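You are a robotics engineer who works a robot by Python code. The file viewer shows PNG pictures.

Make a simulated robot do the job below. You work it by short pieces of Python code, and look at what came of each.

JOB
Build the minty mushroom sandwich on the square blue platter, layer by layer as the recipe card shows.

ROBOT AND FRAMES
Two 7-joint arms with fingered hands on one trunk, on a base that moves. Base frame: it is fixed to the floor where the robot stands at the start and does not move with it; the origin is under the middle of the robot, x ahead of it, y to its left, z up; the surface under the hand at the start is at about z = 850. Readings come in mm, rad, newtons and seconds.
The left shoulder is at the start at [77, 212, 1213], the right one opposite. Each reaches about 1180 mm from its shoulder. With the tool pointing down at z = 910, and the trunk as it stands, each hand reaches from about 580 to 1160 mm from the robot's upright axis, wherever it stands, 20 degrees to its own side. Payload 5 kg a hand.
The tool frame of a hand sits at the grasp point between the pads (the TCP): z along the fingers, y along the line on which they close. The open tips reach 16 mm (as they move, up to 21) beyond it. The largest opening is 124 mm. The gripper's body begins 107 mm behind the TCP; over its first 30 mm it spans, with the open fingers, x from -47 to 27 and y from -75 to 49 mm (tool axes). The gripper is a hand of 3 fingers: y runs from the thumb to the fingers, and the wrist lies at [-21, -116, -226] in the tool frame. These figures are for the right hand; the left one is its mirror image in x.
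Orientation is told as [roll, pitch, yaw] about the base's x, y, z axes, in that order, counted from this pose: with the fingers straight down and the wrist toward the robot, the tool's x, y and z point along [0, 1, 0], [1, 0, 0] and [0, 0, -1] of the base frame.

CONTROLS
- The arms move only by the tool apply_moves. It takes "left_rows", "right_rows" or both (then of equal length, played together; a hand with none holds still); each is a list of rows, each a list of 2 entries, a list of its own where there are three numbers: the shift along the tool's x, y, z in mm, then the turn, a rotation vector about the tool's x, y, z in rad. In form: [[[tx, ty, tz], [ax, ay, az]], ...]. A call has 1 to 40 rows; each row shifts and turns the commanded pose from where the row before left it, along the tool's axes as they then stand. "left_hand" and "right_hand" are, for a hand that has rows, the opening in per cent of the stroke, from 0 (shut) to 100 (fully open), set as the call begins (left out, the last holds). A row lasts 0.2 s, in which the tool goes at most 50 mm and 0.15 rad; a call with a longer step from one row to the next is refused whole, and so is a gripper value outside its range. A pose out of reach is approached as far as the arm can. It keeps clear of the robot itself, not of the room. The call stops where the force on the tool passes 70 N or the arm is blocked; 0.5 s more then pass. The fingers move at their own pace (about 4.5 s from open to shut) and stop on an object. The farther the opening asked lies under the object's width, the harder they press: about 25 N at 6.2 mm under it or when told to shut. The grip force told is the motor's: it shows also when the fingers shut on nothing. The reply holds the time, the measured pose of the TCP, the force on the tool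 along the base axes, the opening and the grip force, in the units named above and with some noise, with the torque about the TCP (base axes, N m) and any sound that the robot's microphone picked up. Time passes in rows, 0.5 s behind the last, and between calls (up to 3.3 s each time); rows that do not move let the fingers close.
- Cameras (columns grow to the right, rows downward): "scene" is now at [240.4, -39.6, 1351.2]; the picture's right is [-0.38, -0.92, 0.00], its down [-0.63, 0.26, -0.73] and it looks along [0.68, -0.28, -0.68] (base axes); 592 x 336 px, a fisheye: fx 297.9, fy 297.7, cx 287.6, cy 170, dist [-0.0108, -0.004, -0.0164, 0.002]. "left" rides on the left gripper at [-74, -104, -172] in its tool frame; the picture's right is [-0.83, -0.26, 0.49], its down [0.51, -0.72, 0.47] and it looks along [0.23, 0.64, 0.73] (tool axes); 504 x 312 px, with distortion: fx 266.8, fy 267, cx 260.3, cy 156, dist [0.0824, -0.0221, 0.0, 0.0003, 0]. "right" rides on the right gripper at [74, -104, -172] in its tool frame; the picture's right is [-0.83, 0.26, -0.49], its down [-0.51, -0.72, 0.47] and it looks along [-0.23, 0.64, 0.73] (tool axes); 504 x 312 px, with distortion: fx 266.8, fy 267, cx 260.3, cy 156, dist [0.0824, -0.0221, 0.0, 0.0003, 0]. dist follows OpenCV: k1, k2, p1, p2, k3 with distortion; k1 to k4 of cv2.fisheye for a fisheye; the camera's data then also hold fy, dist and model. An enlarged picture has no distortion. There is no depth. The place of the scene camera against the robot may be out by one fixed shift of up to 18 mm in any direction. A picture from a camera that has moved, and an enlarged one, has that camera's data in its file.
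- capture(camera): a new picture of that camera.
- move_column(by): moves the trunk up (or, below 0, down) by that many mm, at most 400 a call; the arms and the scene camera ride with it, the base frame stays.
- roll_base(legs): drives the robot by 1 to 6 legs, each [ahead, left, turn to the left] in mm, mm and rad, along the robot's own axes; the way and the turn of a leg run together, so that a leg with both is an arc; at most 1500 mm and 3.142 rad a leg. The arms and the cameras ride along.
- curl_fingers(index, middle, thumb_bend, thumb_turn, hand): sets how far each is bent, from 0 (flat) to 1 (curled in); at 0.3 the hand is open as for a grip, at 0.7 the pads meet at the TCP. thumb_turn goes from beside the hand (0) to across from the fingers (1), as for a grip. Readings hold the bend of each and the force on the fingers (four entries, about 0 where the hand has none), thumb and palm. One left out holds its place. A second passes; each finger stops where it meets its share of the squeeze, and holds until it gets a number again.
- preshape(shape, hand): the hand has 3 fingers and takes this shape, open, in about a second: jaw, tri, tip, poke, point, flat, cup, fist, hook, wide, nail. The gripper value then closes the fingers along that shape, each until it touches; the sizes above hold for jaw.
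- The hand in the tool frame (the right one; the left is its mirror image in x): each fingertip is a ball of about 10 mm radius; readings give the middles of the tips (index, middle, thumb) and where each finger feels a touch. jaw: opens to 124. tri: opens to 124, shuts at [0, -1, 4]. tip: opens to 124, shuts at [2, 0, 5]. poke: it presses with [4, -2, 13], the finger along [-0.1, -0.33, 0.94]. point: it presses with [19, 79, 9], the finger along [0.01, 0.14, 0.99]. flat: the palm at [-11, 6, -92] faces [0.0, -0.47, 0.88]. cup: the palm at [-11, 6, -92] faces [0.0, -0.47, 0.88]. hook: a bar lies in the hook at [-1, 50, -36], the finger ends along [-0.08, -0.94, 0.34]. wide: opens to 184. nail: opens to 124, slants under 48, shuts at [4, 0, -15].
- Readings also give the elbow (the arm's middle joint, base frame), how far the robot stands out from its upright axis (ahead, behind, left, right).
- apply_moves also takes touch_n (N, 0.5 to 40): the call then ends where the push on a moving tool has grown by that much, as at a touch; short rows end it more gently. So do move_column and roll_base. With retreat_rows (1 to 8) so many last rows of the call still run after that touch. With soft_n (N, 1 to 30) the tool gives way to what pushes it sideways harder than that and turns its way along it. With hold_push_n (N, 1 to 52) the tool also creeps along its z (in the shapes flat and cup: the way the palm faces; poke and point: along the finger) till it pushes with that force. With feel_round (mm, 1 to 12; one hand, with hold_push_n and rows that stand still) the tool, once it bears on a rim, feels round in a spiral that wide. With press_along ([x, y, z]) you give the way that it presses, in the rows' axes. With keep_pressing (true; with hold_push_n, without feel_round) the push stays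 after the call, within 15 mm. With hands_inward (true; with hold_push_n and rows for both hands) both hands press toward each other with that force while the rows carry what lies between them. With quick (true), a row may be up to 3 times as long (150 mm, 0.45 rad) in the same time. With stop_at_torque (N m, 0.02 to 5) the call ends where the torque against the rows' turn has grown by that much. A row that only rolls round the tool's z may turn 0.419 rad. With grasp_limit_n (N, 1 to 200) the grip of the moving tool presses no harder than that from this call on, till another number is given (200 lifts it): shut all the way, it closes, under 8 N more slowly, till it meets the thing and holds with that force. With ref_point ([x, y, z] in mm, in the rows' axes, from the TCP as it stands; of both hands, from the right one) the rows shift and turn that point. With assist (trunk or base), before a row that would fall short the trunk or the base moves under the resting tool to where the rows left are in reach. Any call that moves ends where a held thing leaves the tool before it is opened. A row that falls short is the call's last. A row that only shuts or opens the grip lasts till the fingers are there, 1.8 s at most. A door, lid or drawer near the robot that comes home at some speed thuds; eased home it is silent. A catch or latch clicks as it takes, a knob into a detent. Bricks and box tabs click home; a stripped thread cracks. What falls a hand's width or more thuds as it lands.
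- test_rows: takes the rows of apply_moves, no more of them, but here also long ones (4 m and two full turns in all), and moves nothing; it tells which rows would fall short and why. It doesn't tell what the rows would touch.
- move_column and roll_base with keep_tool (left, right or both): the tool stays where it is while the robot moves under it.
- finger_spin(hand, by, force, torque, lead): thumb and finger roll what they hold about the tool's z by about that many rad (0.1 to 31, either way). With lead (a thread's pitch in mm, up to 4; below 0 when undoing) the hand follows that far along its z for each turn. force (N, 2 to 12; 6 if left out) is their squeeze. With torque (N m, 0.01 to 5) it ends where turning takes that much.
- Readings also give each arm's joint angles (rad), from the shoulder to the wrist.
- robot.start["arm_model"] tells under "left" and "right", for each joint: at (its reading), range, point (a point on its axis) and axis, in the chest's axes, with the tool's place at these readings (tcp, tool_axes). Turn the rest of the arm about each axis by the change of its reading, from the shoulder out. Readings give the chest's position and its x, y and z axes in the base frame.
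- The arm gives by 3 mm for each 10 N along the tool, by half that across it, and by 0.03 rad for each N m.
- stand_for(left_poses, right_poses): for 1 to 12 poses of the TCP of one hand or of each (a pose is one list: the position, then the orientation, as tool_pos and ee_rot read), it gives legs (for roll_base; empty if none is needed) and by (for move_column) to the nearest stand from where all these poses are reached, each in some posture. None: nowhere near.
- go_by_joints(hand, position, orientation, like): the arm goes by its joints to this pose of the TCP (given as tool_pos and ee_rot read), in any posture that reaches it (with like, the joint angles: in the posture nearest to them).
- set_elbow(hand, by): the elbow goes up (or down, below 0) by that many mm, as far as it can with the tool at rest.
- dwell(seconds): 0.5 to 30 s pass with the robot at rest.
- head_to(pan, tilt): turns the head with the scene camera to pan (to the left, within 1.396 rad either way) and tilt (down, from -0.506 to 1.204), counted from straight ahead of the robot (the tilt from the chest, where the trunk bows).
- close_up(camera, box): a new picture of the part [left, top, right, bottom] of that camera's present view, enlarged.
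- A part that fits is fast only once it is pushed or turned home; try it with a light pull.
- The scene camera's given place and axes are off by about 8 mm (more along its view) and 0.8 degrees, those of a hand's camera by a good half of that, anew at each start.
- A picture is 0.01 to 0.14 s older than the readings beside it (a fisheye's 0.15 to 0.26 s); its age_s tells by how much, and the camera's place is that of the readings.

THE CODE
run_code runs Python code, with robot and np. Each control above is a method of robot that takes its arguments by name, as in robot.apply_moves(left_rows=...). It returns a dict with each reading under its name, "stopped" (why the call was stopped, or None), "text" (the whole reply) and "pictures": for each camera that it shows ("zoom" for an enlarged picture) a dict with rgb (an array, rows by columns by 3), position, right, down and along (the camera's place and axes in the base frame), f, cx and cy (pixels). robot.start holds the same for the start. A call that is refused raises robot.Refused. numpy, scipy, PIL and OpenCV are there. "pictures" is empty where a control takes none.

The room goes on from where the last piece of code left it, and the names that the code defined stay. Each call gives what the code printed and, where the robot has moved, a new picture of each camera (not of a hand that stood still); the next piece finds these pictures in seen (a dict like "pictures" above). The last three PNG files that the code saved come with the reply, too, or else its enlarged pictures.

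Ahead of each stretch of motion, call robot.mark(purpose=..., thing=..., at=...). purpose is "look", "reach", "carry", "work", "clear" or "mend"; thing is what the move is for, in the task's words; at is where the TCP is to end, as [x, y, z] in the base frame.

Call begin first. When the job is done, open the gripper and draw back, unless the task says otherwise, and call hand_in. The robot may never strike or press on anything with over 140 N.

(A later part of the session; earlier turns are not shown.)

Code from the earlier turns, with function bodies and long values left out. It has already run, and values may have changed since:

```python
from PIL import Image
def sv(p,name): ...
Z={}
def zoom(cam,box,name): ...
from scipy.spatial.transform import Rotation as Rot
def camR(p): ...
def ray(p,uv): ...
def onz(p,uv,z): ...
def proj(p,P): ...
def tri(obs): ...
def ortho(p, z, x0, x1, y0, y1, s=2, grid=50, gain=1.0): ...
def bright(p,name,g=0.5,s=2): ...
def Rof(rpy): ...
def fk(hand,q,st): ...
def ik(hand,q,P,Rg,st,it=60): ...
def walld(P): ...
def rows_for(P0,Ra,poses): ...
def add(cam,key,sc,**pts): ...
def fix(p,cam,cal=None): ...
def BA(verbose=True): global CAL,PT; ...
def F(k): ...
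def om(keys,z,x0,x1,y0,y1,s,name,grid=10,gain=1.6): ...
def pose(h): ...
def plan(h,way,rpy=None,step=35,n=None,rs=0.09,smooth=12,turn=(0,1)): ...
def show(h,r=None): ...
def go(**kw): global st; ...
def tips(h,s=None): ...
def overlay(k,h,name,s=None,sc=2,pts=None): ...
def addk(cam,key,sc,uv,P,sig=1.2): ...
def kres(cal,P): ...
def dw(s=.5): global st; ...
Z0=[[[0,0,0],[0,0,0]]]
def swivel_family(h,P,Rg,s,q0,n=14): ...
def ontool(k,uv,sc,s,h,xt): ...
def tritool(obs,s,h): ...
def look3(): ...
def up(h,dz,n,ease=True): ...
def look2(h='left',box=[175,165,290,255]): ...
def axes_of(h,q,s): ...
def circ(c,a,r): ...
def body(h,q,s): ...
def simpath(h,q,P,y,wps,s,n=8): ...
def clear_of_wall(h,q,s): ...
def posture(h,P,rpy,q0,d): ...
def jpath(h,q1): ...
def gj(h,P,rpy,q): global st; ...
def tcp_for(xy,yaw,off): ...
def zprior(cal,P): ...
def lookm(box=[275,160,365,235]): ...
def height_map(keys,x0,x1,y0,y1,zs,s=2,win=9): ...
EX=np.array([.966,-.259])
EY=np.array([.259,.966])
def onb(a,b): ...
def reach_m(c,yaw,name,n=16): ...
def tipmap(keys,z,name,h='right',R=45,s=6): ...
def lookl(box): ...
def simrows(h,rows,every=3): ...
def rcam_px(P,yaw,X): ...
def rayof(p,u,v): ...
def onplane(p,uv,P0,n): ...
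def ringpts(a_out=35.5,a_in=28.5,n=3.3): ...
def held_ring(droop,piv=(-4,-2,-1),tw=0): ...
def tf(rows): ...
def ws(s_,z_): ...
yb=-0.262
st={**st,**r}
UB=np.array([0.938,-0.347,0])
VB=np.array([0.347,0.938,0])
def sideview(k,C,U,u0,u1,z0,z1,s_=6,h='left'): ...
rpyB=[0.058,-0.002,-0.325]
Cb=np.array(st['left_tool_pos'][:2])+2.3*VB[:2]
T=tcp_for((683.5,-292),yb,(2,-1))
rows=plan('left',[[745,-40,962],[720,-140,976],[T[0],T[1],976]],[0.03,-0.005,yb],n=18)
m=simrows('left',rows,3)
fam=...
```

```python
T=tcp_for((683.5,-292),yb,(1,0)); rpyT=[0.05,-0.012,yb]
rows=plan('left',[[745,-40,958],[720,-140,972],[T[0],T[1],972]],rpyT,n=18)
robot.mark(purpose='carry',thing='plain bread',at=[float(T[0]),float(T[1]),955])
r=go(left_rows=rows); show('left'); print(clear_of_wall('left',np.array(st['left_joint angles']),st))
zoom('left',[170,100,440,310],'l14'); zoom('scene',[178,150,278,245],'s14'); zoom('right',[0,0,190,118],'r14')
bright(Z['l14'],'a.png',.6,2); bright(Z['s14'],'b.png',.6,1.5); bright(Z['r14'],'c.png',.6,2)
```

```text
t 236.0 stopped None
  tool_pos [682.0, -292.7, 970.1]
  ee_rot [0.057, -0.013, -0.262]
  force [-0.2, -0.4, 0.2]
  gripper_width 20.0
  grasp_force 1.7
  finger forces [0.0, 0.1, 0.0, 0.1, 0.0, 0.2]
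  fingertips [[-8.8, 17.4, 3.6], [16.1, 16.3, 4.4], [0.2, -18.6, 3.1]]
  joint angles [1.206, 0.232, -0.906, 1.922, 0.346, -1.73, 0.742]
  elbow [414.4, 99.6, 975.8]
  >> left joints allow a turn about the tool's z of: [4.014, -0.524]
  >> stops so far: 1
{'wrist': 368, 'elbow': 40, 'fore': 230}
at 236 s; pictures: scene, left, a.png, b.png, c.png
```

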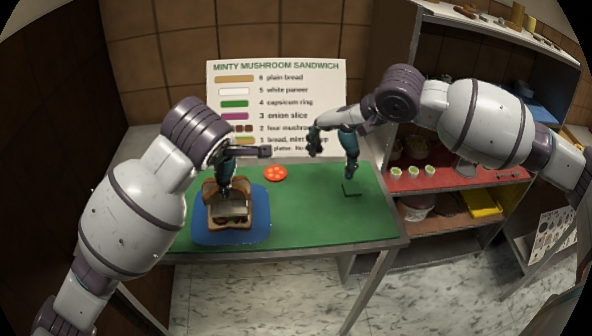

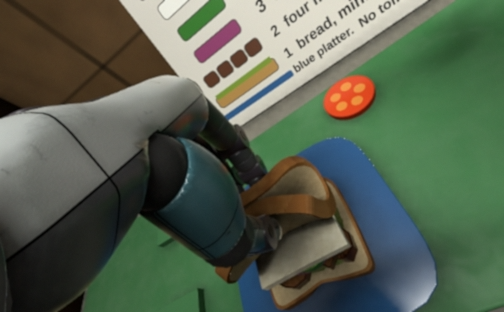

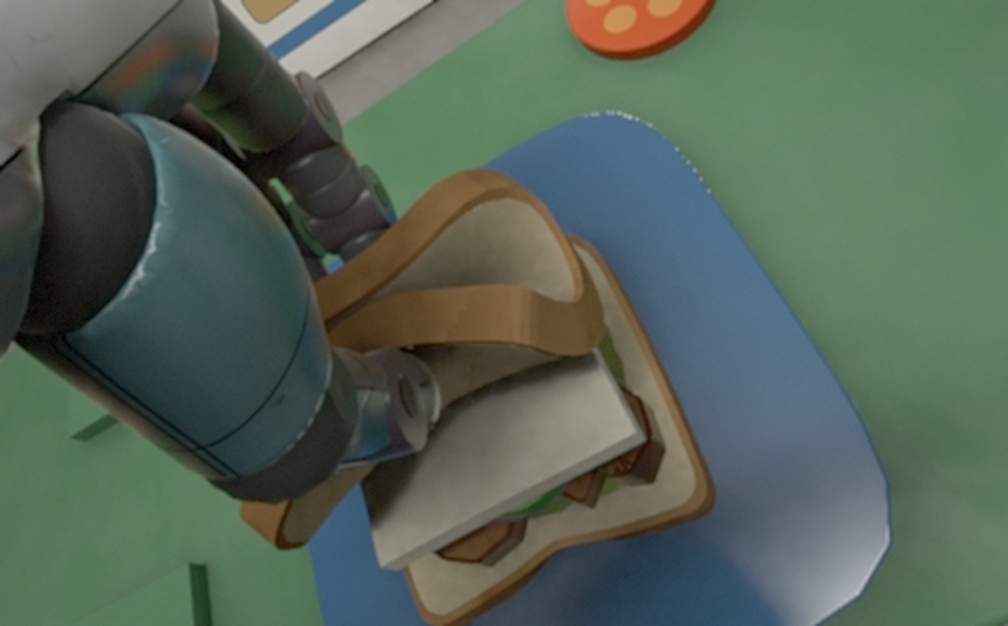

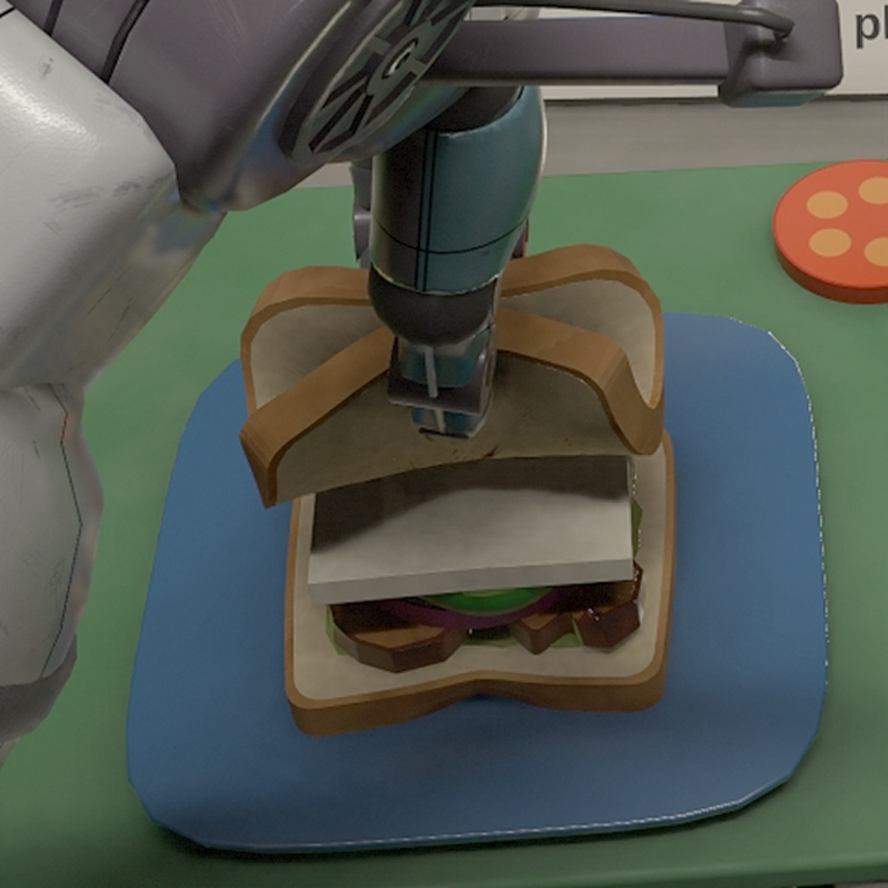

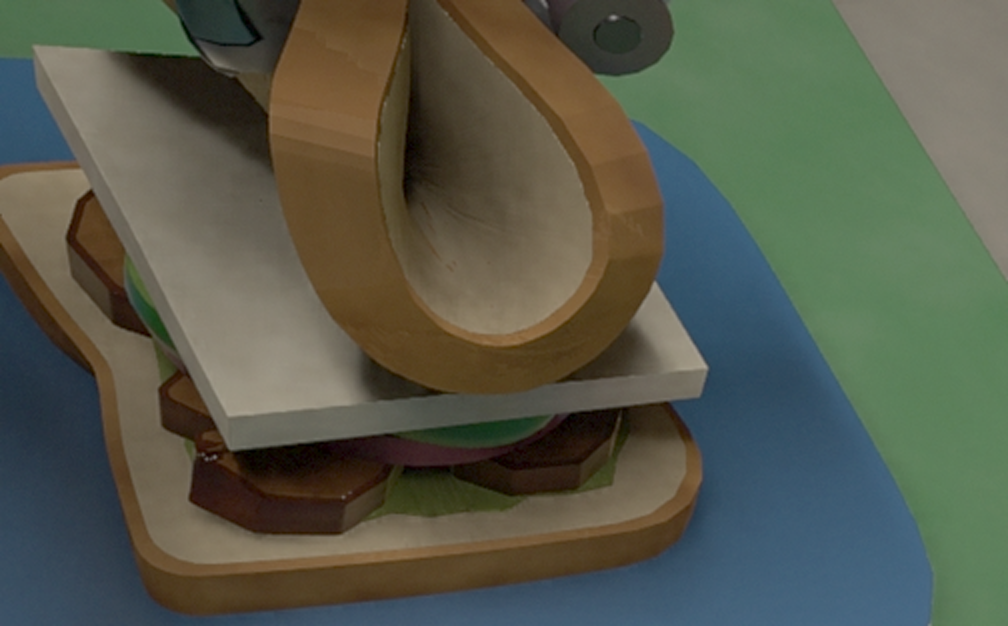

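```python
om(['s14'],952,620,750,-362,-222,5,'map',gain=1.6)
U3=np.array([*EX,0]); 
Image.fromarray(np.vstack([np.hstack([sideview(k,np.array([683.5,-292.5])-d_*EY,U3,-70,70,905,985,5) for k in ('r14','l14')]) for d_ in (51,55)])).save('side.png')
```

```text
at 236 s; pictures: map.png, side.png
```

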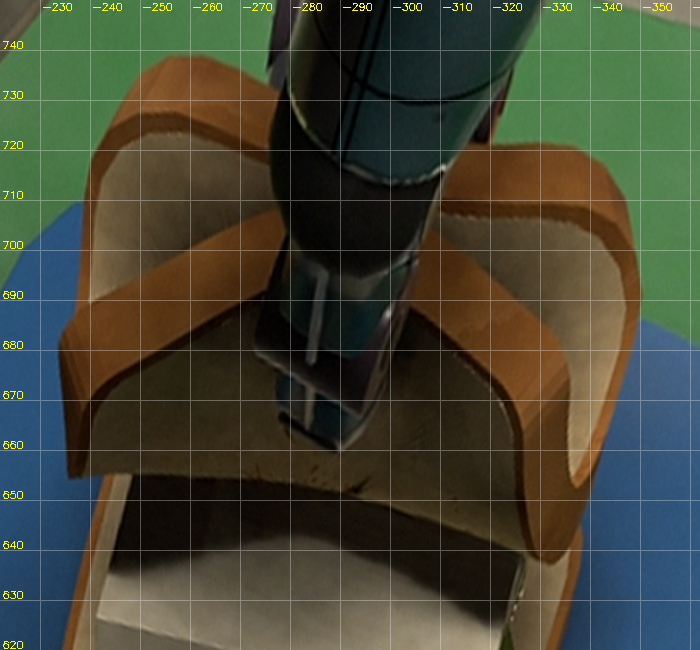

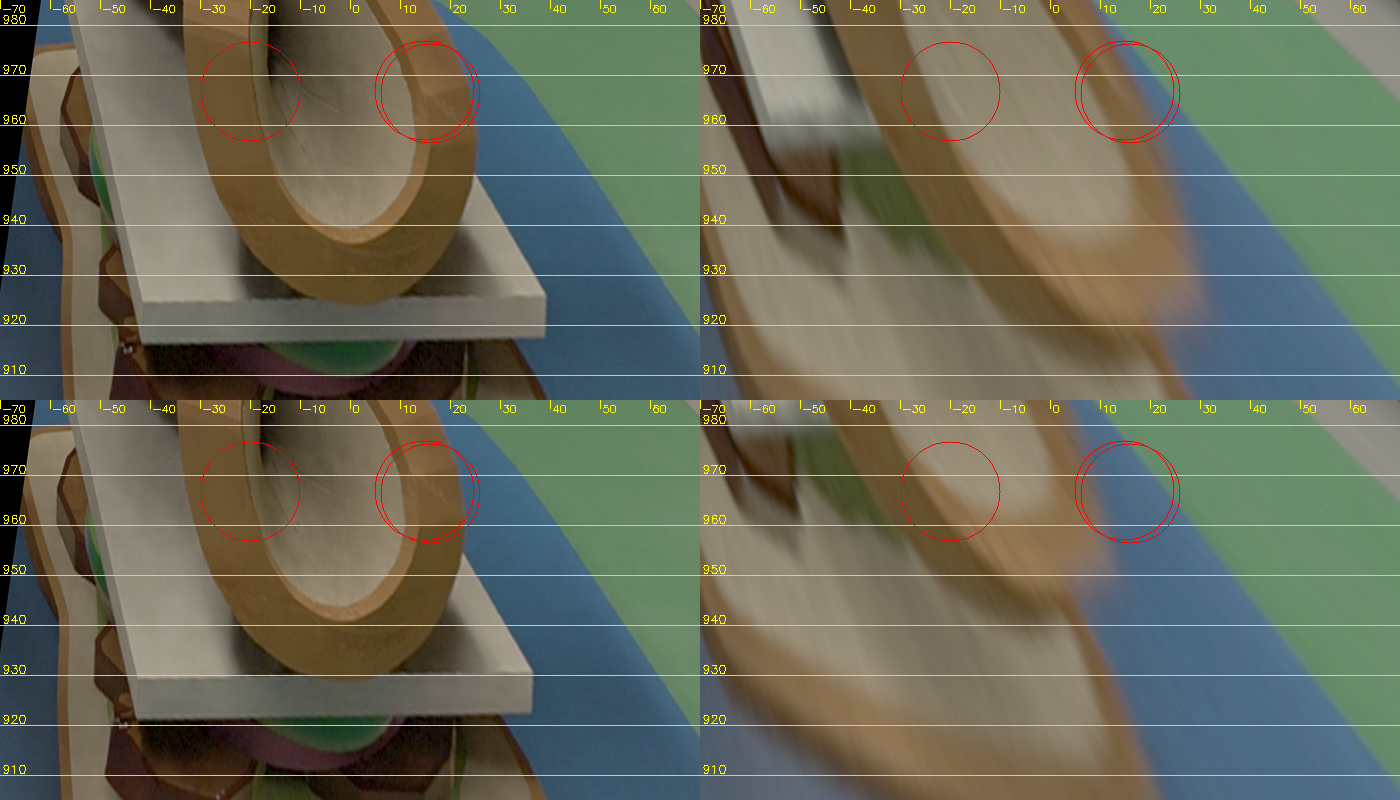

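```python
Tq=[683.3,-293]
robot.mark(purpose='carry',thing='plain bread',at=[*Tq,935])
r=go(left_rows=plan('left',[[*Tq,960.5]],[0.05,-0.012,yb],n=4)); print(st['stopped'],st['left_tool_pos'],st['left_gripper_width'],st['left_grasp_force'],st['left_force'])
Rn=pose('left')[1]; dn=lambda L:[[(Rn.T@np.array([0,0,-d_])).tolist(),[0,0,0]] for d_ in L]
r=go(left_rows=dn([.3,.4,.5,.7,1,1.3,1.6,2,2.2]),left_hand=58); show('left'); print(clear_of_wall('left',np.array(st['left_joint angles']),st))
zoom('scene',[178,150,278,245],'s14'); zoom('right',[0,0,190,118],'r14')
bright(Z['s14'],'b.png',.6,1.5); bright(Z['r14'],'c.png',.6,2)
Image.fromarray(sideview('r14',np.array([683.5,-292.5])-52.3*EY,U3,-70,70,905,985,5)).save('side.png')
```

```text
None [683.7, -293.3, 959.9] 20.0 2.7 [1.1, 0.6, 0.6]
t 240.3 stopped None
  tool_pos [685.0, -292.5, 950.3]
  ee_rot [0.047, -0.009, -0.262]
  force [-0.4, -0.6, -0.1]
  gripper_width 71.5
  grasp_force 0.1
  finger forces [0.0, 0.1, 0.1, 0.0, 0.0, 0.1]
  fingertips [[-9.1, 46.7, 4.9], [15.2, 46.2, 5.2], [-0.4, -47.8, 4.0]]
  joint angles [1.18, 0.239, -0.911, 1.908, 0.335, -1.691, 0.742]
  elbow [407.0, 104.2, 968.0]
  >> left joints allow a turn about the tool's z of: [4.014, -0.524]
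  >> stops so far: 1
{'wrist': 366, 'elbow': 40, 'fore': 228}
at 240 s; pictures: scene, left, b.png, c.png, side.png
```

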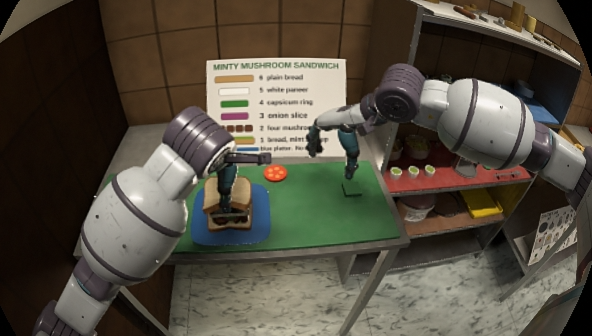

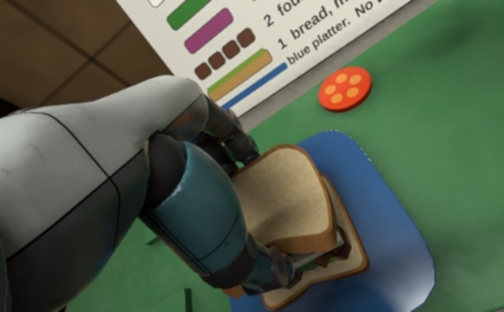

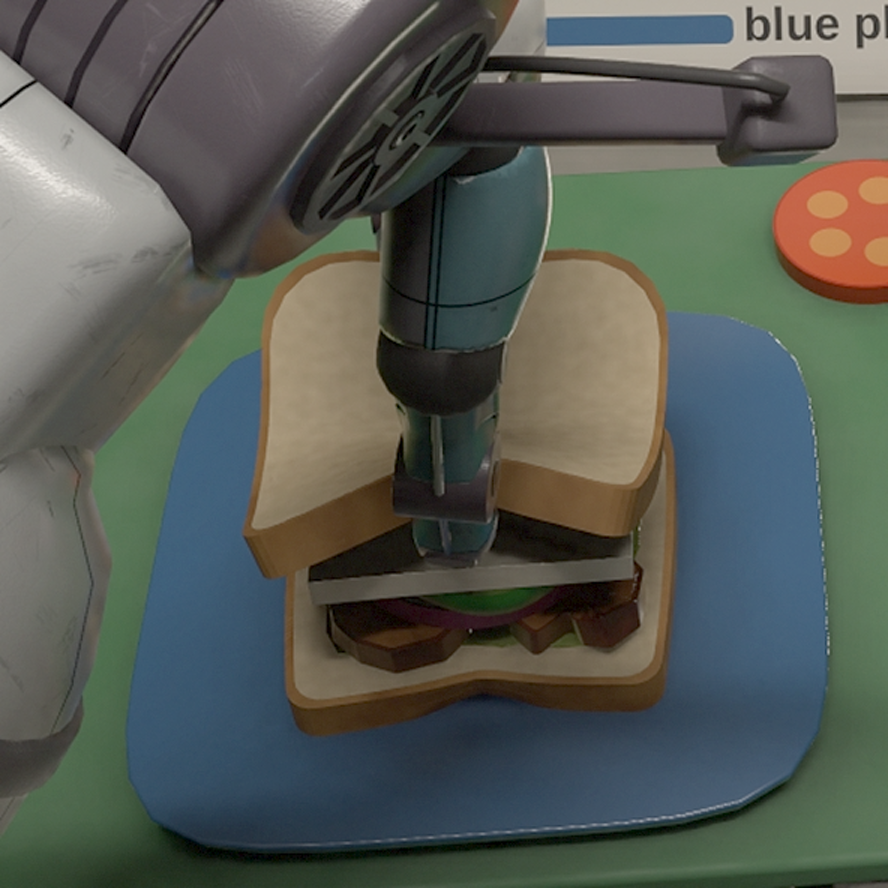

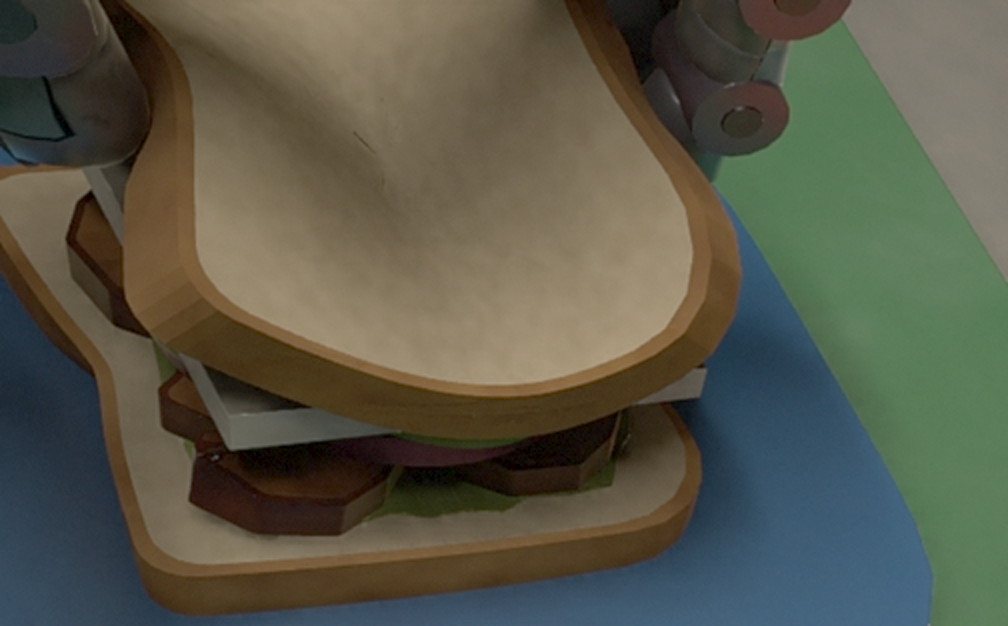

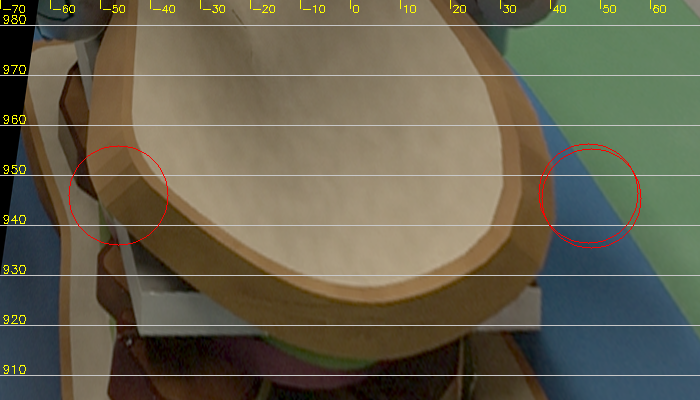

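```python
robot.mark(purpose='clear',thing='plain bread',at=[*Tq,937])
Rn=pose('left')[1]
r=go(left_rows=dn([1,2,2.3,2.3,2,1.6,1.2,.6,0]),left_hand=100); show('left'); print(clear_of_wall('left',np.array(st['left_joint angles']),st))
zoom('left',[170,100,440,310],'l14'); zoom('scene',[178,150,278,245],'s14'); zoom('right',[0,0,190,118],'r14')
bright(Z['s14'],'b.png',.6,1.5); bright(Z['r14'],'c.png',.6,2); om(['s14','r14'],933,605,765,-372,-212,4,'map',gain=1.4)
```

```text
t 243.4 stopped None
  tool_pos [684.2, -291.5, 937.3]
  ee_rot [0.047, -0.009, -0.262]
  force [0.1, -0.6, 0.2]
  gripper_width 118.3
  grasp_force 0.0
  finger forces [0.0, 0.0, 0.0, 0.0, 0.1, 0.1]
  fingertips [[-8.4, 65.9, 5.6], [15.8, 70.6, 4.8], [0.2, -72.8, 1.9]]
  joint angles [1.164, 0.244, -0.918, 1.902, 0.321, -1.672, 0.742]
  elbow [402.5, 106.7, 963.5]
  >> left joints allow a turn about the tool's z of: [4.014, -0.524]
  >> stops so far: 1
{'wrist': 366, 'elbow': 39, 'fore': 228}
at 243 s; pictures: scene, left, b.png, c.png, map.png
```

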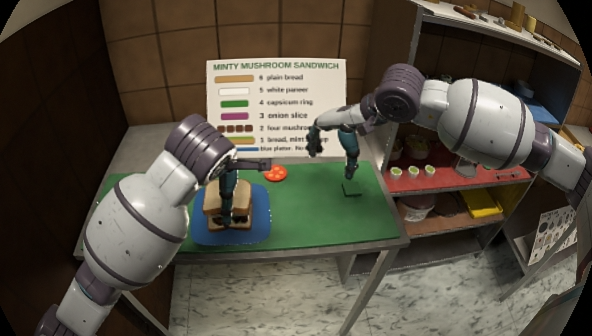

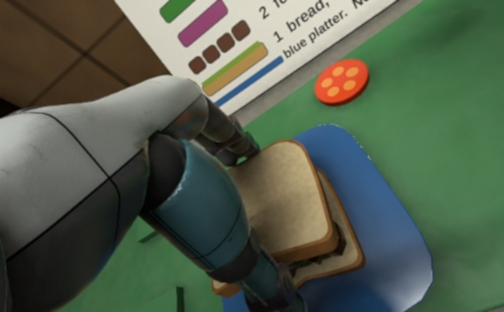

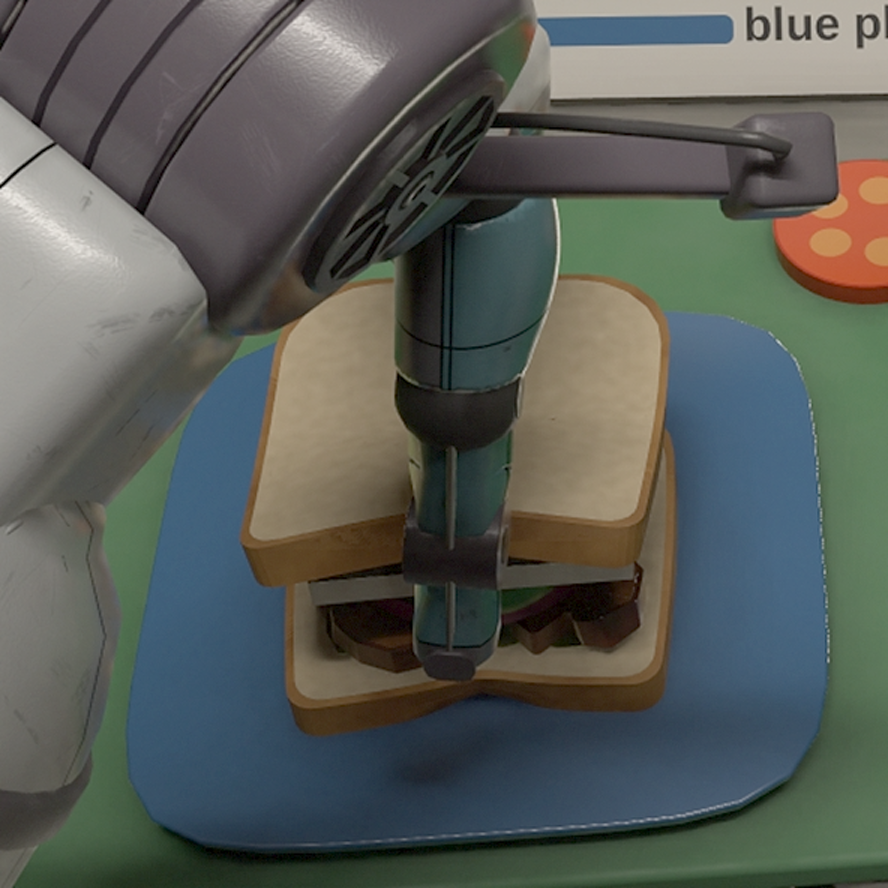

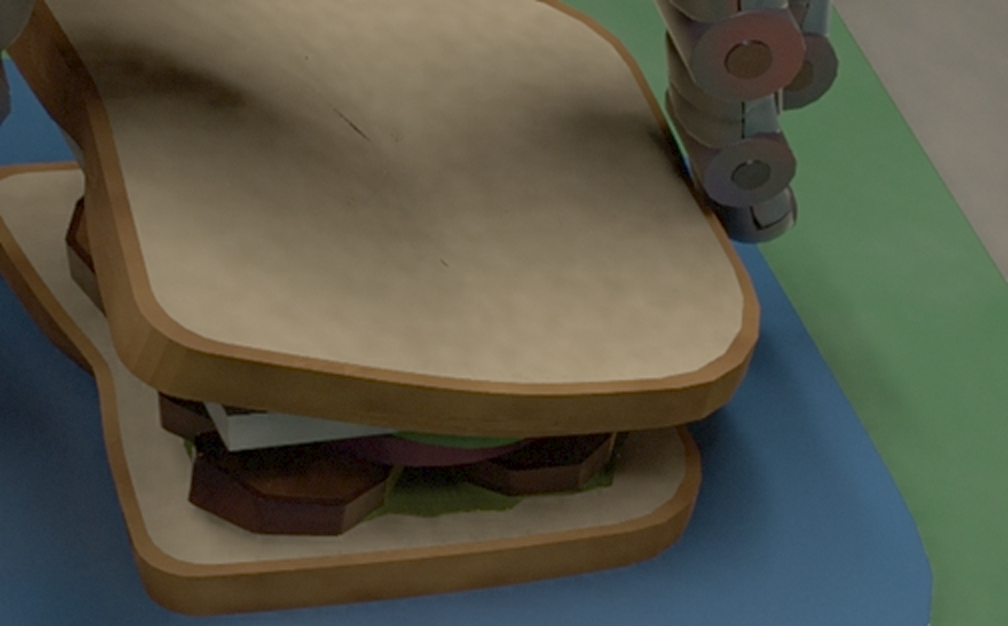

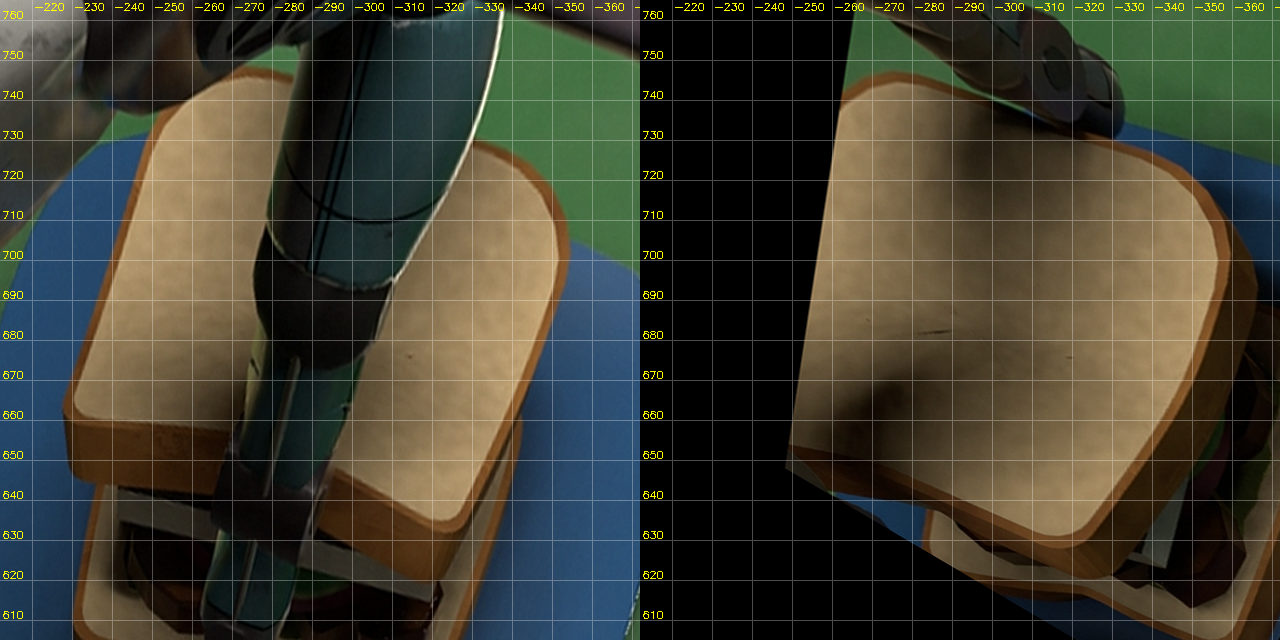

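```python
for tgt,ry in (([800,-215,1030],[0,-0.1,-0.2]),([790,-250,1050],[0,-0.15,yb]),([760,-270,1060],[0,-0.25,yb])):
    rows=plan('left',[[684.5,-291.5,978],tgt],ry,n=12,turn=(.3,1),smooth=7); print(tgt); m=simrows('left',rows,2); print(m,robot.test_rows(left_rows=rows)['text'][:170])
```

```text
[800, -215, 1030]
0 [ 684. -292.  941.] 0.0 [ 1.17  0.24 -0.92  1.9   0.32 -1.68  0.74] {'wrist': 365, 'elbow': 39, 'fore': 228}
2 [ 685. -291.  967.] 0.0 [ 1.2   0.23 -0.9   1.92  0.35 -1.72  0.74] {'wrist': 365, 'elbow': 40, 'fore': 228}
4 [ 708. -276.  989.] 0.0 [ 1.23  0.24 -0.86  1.89  0.38 -1.71  0.71] {'wrist': 343, 'elbow': 32, 'fore': 211}
6 [ 745. -252. 1005.] 0.0 [ 1.26  0.27 -0.82  1.84  0.41 -1.66  0.67] {'wrist': 310, 'elbow': 18, 'fore': 183}
8 [ 777. -230. 1020.] 0.0 [ 1.28  0.29 -0.78  1.8   0.42 -1.61  0.65] {'wrist': 280, 'elbow': 7, 'fore': 160}
10 [ 797. -217. 1029.] 0.0 [ 1.29  0.3  -0.76  1.77  0.43 -1.58  0.64] {'wrist': 261, 'elbow': 1, 'fore': 146}
11 [ 800. -215. 1030.] 0.0 [ 1.29  0.3  -0.76  1.77  0.43 -1.58  0.64] {'wrist': 259, 'elbow': 1, 'fore': 144}
1 every row is in reach
left fingertips at the last pose, as now bent (base frame): [[864.0, -238.0, 1031.0], [873.0, -215.0, 1033.0], [729.0, -202.0, 1021.0]]
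[790, -250, 1050]
0 [ 684. -292.  941.] 0.0 [ 1.17  0.24 -0.92  1.9   0.32 -1.68  0.74] {'wrist': 365, 'elbow': 39, 'fore': 228}
2 [ 684. -291.  965.] 0.0 [ 1.19  0.23 -0.9   1.92  0.34 -1.72  0.74] {'wrist': 365, 'elbow': 40, 'fore': 228}
4 [ 704. -284.  991.] 0.0 [ 1.23  0.23 -0.87  1.89  0.38 -1.72  0.71] {'wrist': 351, 'elbow': 37, 'fore': 218}
6 [ 738. -270. 1015.] 0.0 [ 1.27  0.25 -0.83  1.85  0.4  -1.67  0.68] {'wrist': 326, 'elbow': 27, 'fore': 198}
8 [ 769. -258. 1035.] 0.0 [ 1.29  0.26 -0.8   1.82  0.41 -1.61  0.65] {'wrist': 303, 'elbow': 19, 'fore': 179}
10 [ 787. -251. 1048.] 0.0 [ 1.3   0.27 -0.78  1.8   0.42 -1.57  0.63] {'wrist': 288, 'elbow': 14, 'fore': 168}
11 [ 790. -250. 1050.] 0.0 [ 1.3   0.27 -0.78  1.8   0.42 -1.56  0.63] {'wrist': 286, 'elbow': 13, 'fore': 167}
13 every row is in reach
left fingertips at the last pose, as now bent (base frame): [[852.0, -277.0, 1054.0], [863.0, -254.0, 1056.0], [721.0, -233.0, 1037.0]]
[760, -270, 1060]
0 [ 684. -292.  940.] 0.0 [ 1.17  0.24 -0.92  1.9   0.32 -1.68  0.74] {'wrist': 365, 'elbow': 39, 'fore': 228}
2 [ 684. -291.  961.] 0.0 [ 1.19  0.24 -0.9   1.91  0.34 -1.71  0.74] {'wrist': 365, 'elbow': 40, 'fore': 228}
4 [ 696. -288.  990.] 0.0 [ 1.23  0.23 -0.88  1.91  0.36 -1.73  0.72] {'wrist': 358, 'elbow': 39, 'fore': 223}
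6 [ 721. -281. 1018.] 0.0 [ 1.25  0.24 -0.85  1.91  0.36 -1.68  0.71] {'wrist': 341, 'elbow': 30, 'fore': 209}
8 [ 744. -275. 1043.] 0.0 [ 1.26  0.26 -0.83  1.91  0.34 -1.61  0.7 ] {'wrist': 325, 'elbow': 21, 'fore': 195}
10 [ 758. -271. 1058.] 0.0 [ 1.27  0.27 -0.81  1.91  0.32 -1.56  0.69] {'wrist': 315, 'elbow': 15, 'fore': 186}
11 [ 760. -270. 1060.] 0.0001 [ 1.27  0.28 -0.81  1.91  0.32 -1.55  0.69] {'wrist': 314, 'elbow': 14, 'fore': 185}
14 every row is in reach
left fingertips at the last pose, as now bent (base frame): [[821.0, -297.0, 1071.0], [832.0, -274.0, 1073.0], [692.0, -253.0, 1040.0]]
at 243 s; pictures: scene
```

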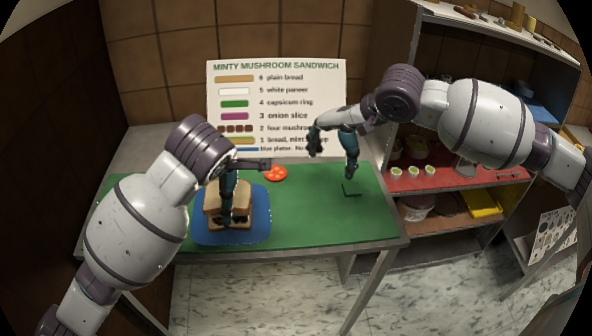

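```python
def scan(rows):
    P_,R_=pose('left'); q_=np.array(st['left_joint angles']); o_=[]
    for t_,a_ in rows:
        P_=P_+R_@np.array(t_); R_=R_@Rot.from_rotvec(a_).as_matrix(); q_,e_=ik('left',q_,P_,R_,st)
        if q_[1]<0.228:
            fm=swivel_family('left',P_,R_,st,q_,n=3); fm=sorted(fm,key=lambda o:o[0][1]); A_=np.array([o[0] for o in fm]); q_=np.array([np.interp(.228,A_[:,1],A_[:,j]) for j in range(7)])
        o_.append((min(clear_of_wall('left',q_,st).values()),q_[5],q_[1]))
    o_=np.array(o_); return o_[:,0].min(),o_[:,1].min().round(2),o_[:,2].max().round(2)
best=None
for tgt,ry in (([790,-250,1035],[0,-0.15,-0.05]),([790,-270,1035],[0,-0.12,-0.15]),([780,-285,1035],[0,-0.12,-0.22]),([770,-285,1020],[0,-0.1,-0.22])):
    rows=plan('left',[[684.5,-291.5,976],tgt],ry,n=12,turn=(.25,1),smooth=7); s_=scan(rows); print(tgt,ry,s_)
    if best is None and s_[0]>=25 and s_[1]>=-1.74: best=(tgt,rows)
if best and robot.test_rows(left_rows=best[1])['text'].startswith('every row'):
    robot.mark(purpose='clear',thing='plain bread',at=best[0])
    r=go(left_rows=best[1]); show('left'); print(clear_of_wall('left',np.array(st['left_joint angles']),st))
    zoom('scene',[178,155,278,250],'s14'); zoom('right',[0,0,190,118],'r14')
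    bright(Z['s14'],'b.png',.7,1.5); bright(Z['r14'],'c.png',.6,2); om(['s14','r14'],933,605,765,-372,-212,4,'map',gain=1.2)
```

```text
[790, -250, 1035] [0, -0.15, -0.05] (np.float64(32.0), np.float64(-1.73), np.float64(0.24))
[790, -270, 1035] [0, -0.12, -0.15] (np.float64(31.0), np.float64(-1.73), np.float64(0.24))
[780, -285, 1035] [0, -0.12, -0.22] (np.float64(31.0), np.float64(-1.73), np.float64(0.24))
[770, -285, 1020] [0, -0.1, -0.22] (np.float64(33.0), np.float64(-1.72), np.float64(0.24))
t 246.3 stopped None
  tool_pos [791.5, -253.1, 1037.3]
  ee_rot [-0.004, -0.146, -0.054]
  force [0.5, -1.1, 0.1]
  gripper_width 118.3
  grasp_force 0.1
  finger forces [0.1, 0.0, 0.0, 0.0, 0.0, 0.0]
  fingertips [[-8.4, 65.9, 5.6], [15.8, 70.6, 4.8], [0.2, -72.8, 1.9]]
  joint angles [1.297, 0.229, -0.813, 1.78, 0.271, -1.655, 0.805]
  elbow [444.5, 100.8, 1017.6]
  >> left joints allow a turn about the tool's z of: [3.84, -1.047]
  >> stops so far: 1
{'wrist': 318, 'elbow': 32, 'fore': 194}
at 246 s; pictures: scene, left, b.png, c.png, map.png
```

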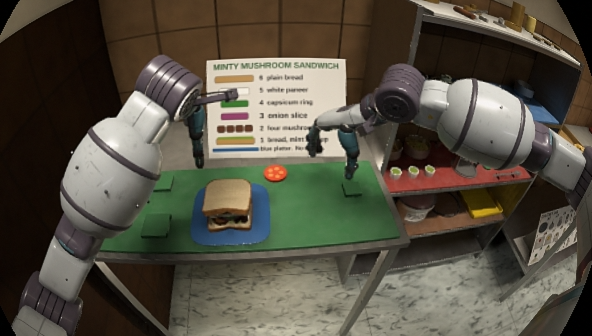

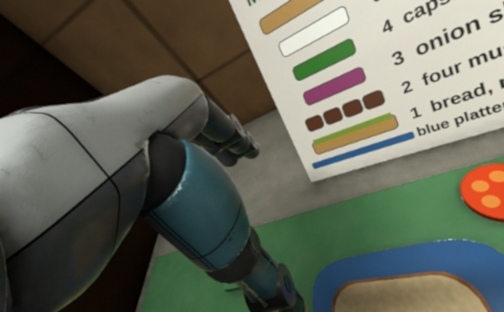

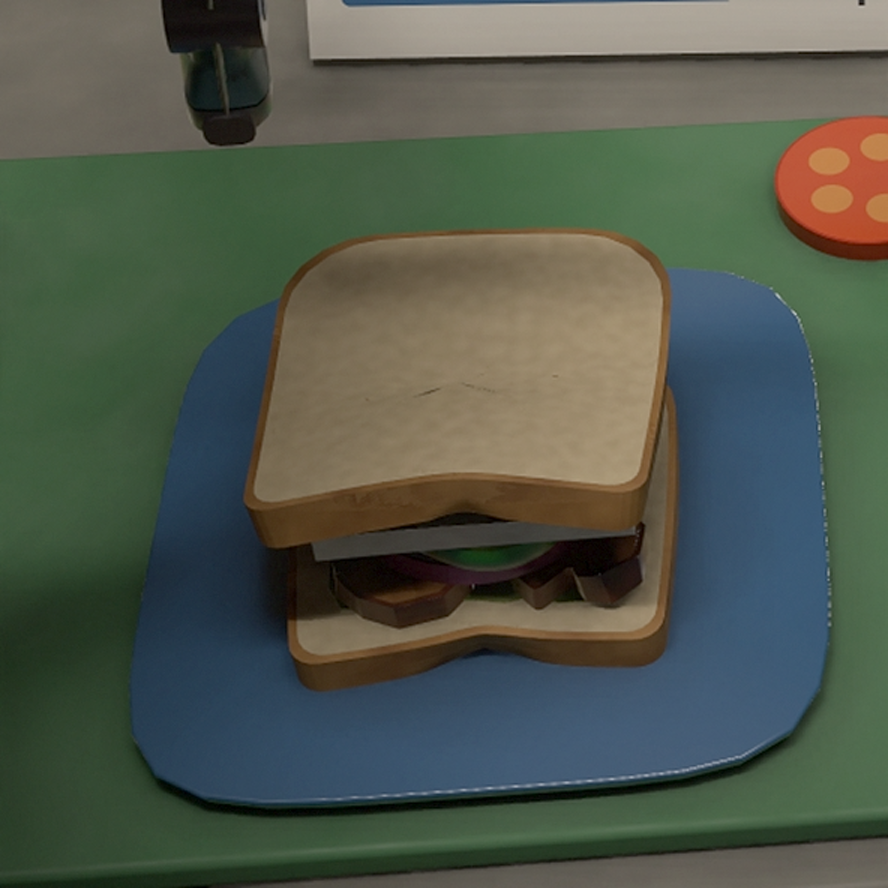

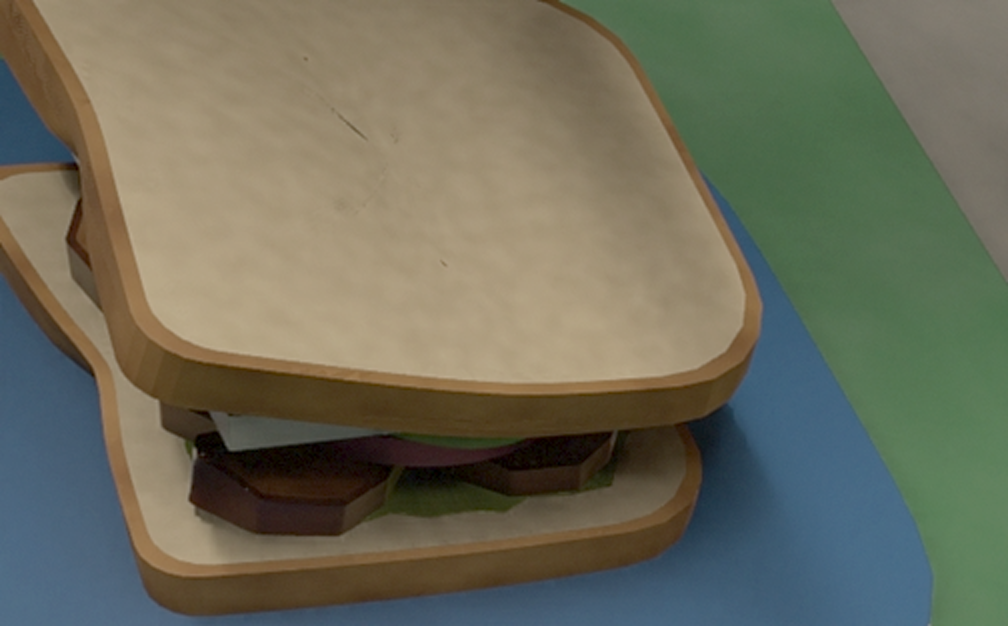

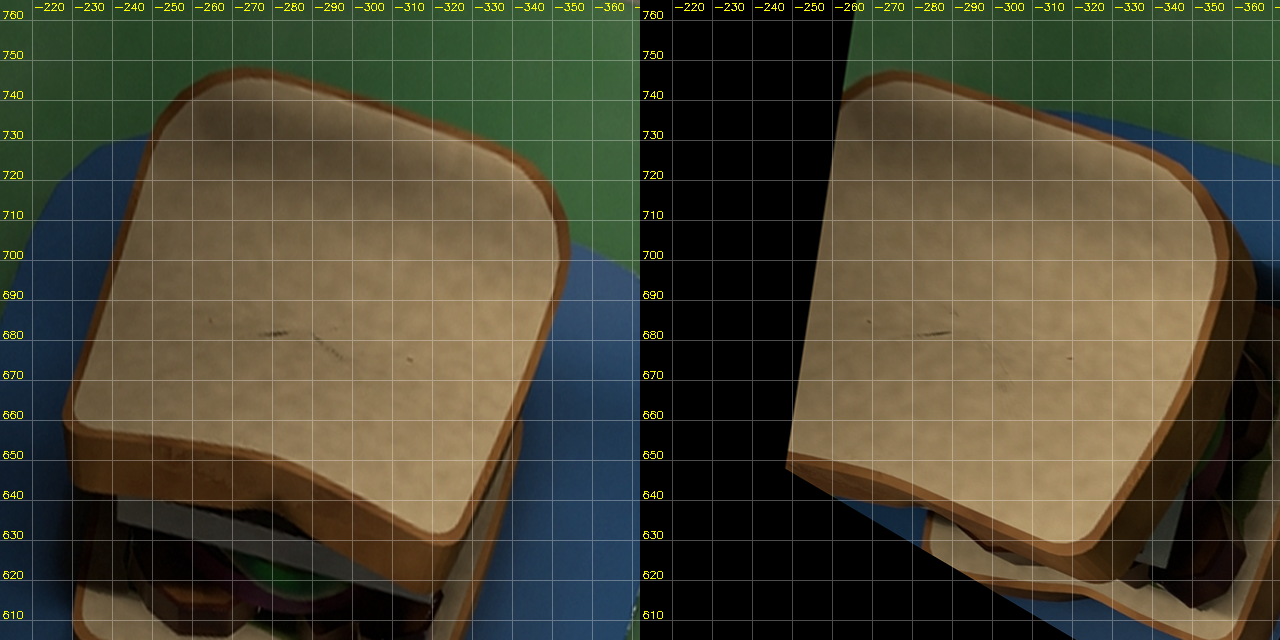

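```python
Z['sA']=Z['s14']; r=dw(4); print(r['stopped'],st['left_gripper_width'],st['right_gripper_width'])
zoom('scene',[178,155,278,250],'s14'); zoom('right',[0,0,190,118],'r14'); zoom('scene',[185,50,365,250],'sC')
Image.fromarray(np.hstack([(255*(Z[k]['rgb']/255.)**.7).astype(np.uint8) for k in ('sA','s14')])).save('cmp.png'); bright(Z['r14'],'c.png',.6,2); bright(Z['sC'],'b.png',.8,1.6)
```

```text
None 118.3 87.1
at 250 s; pictures: scene, cmp.png, c.png, b.png
```

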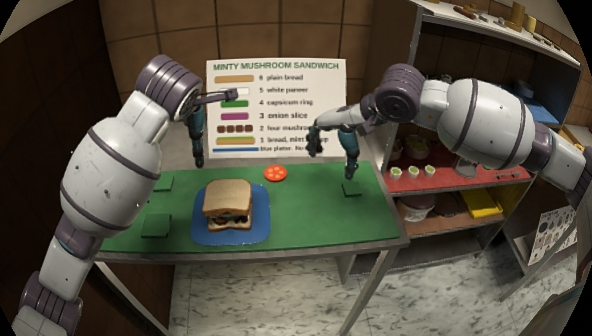

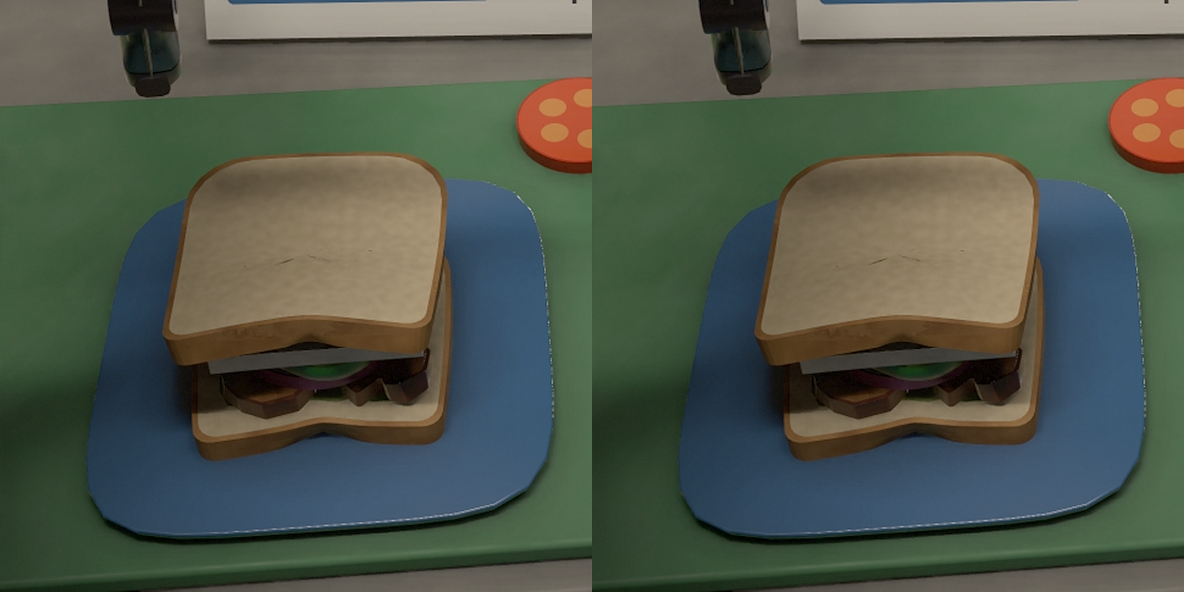

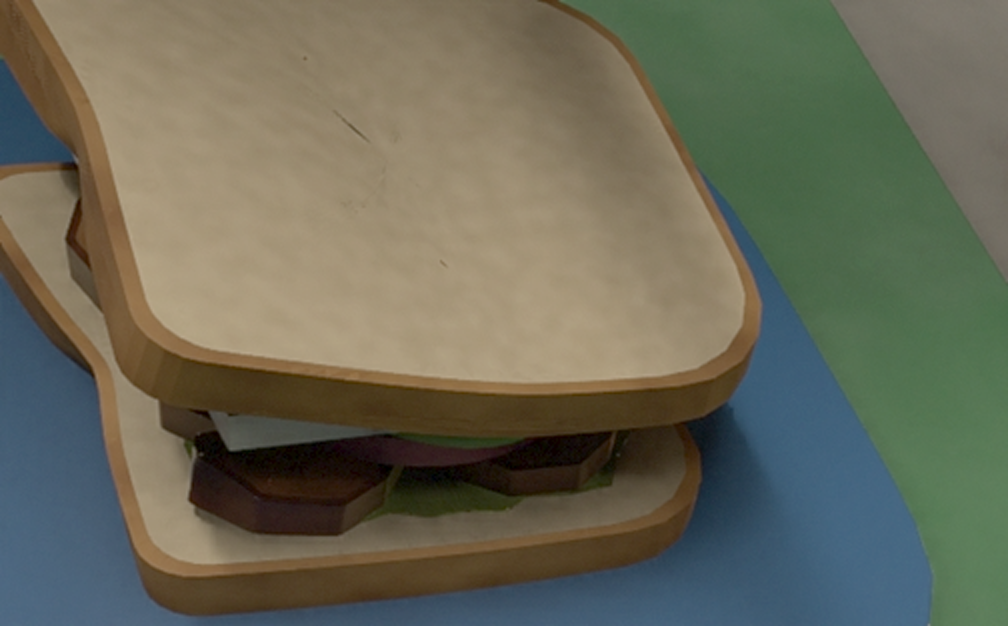

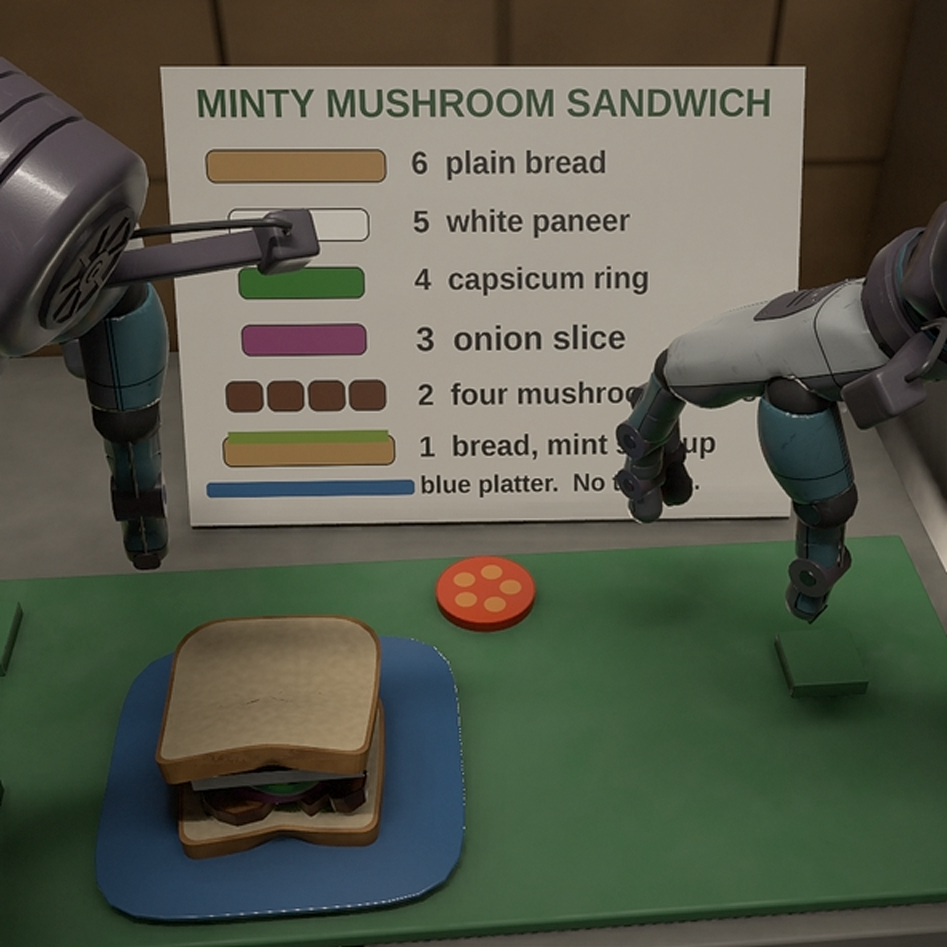

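Request:
hand_in()

```text
Handed in.
```

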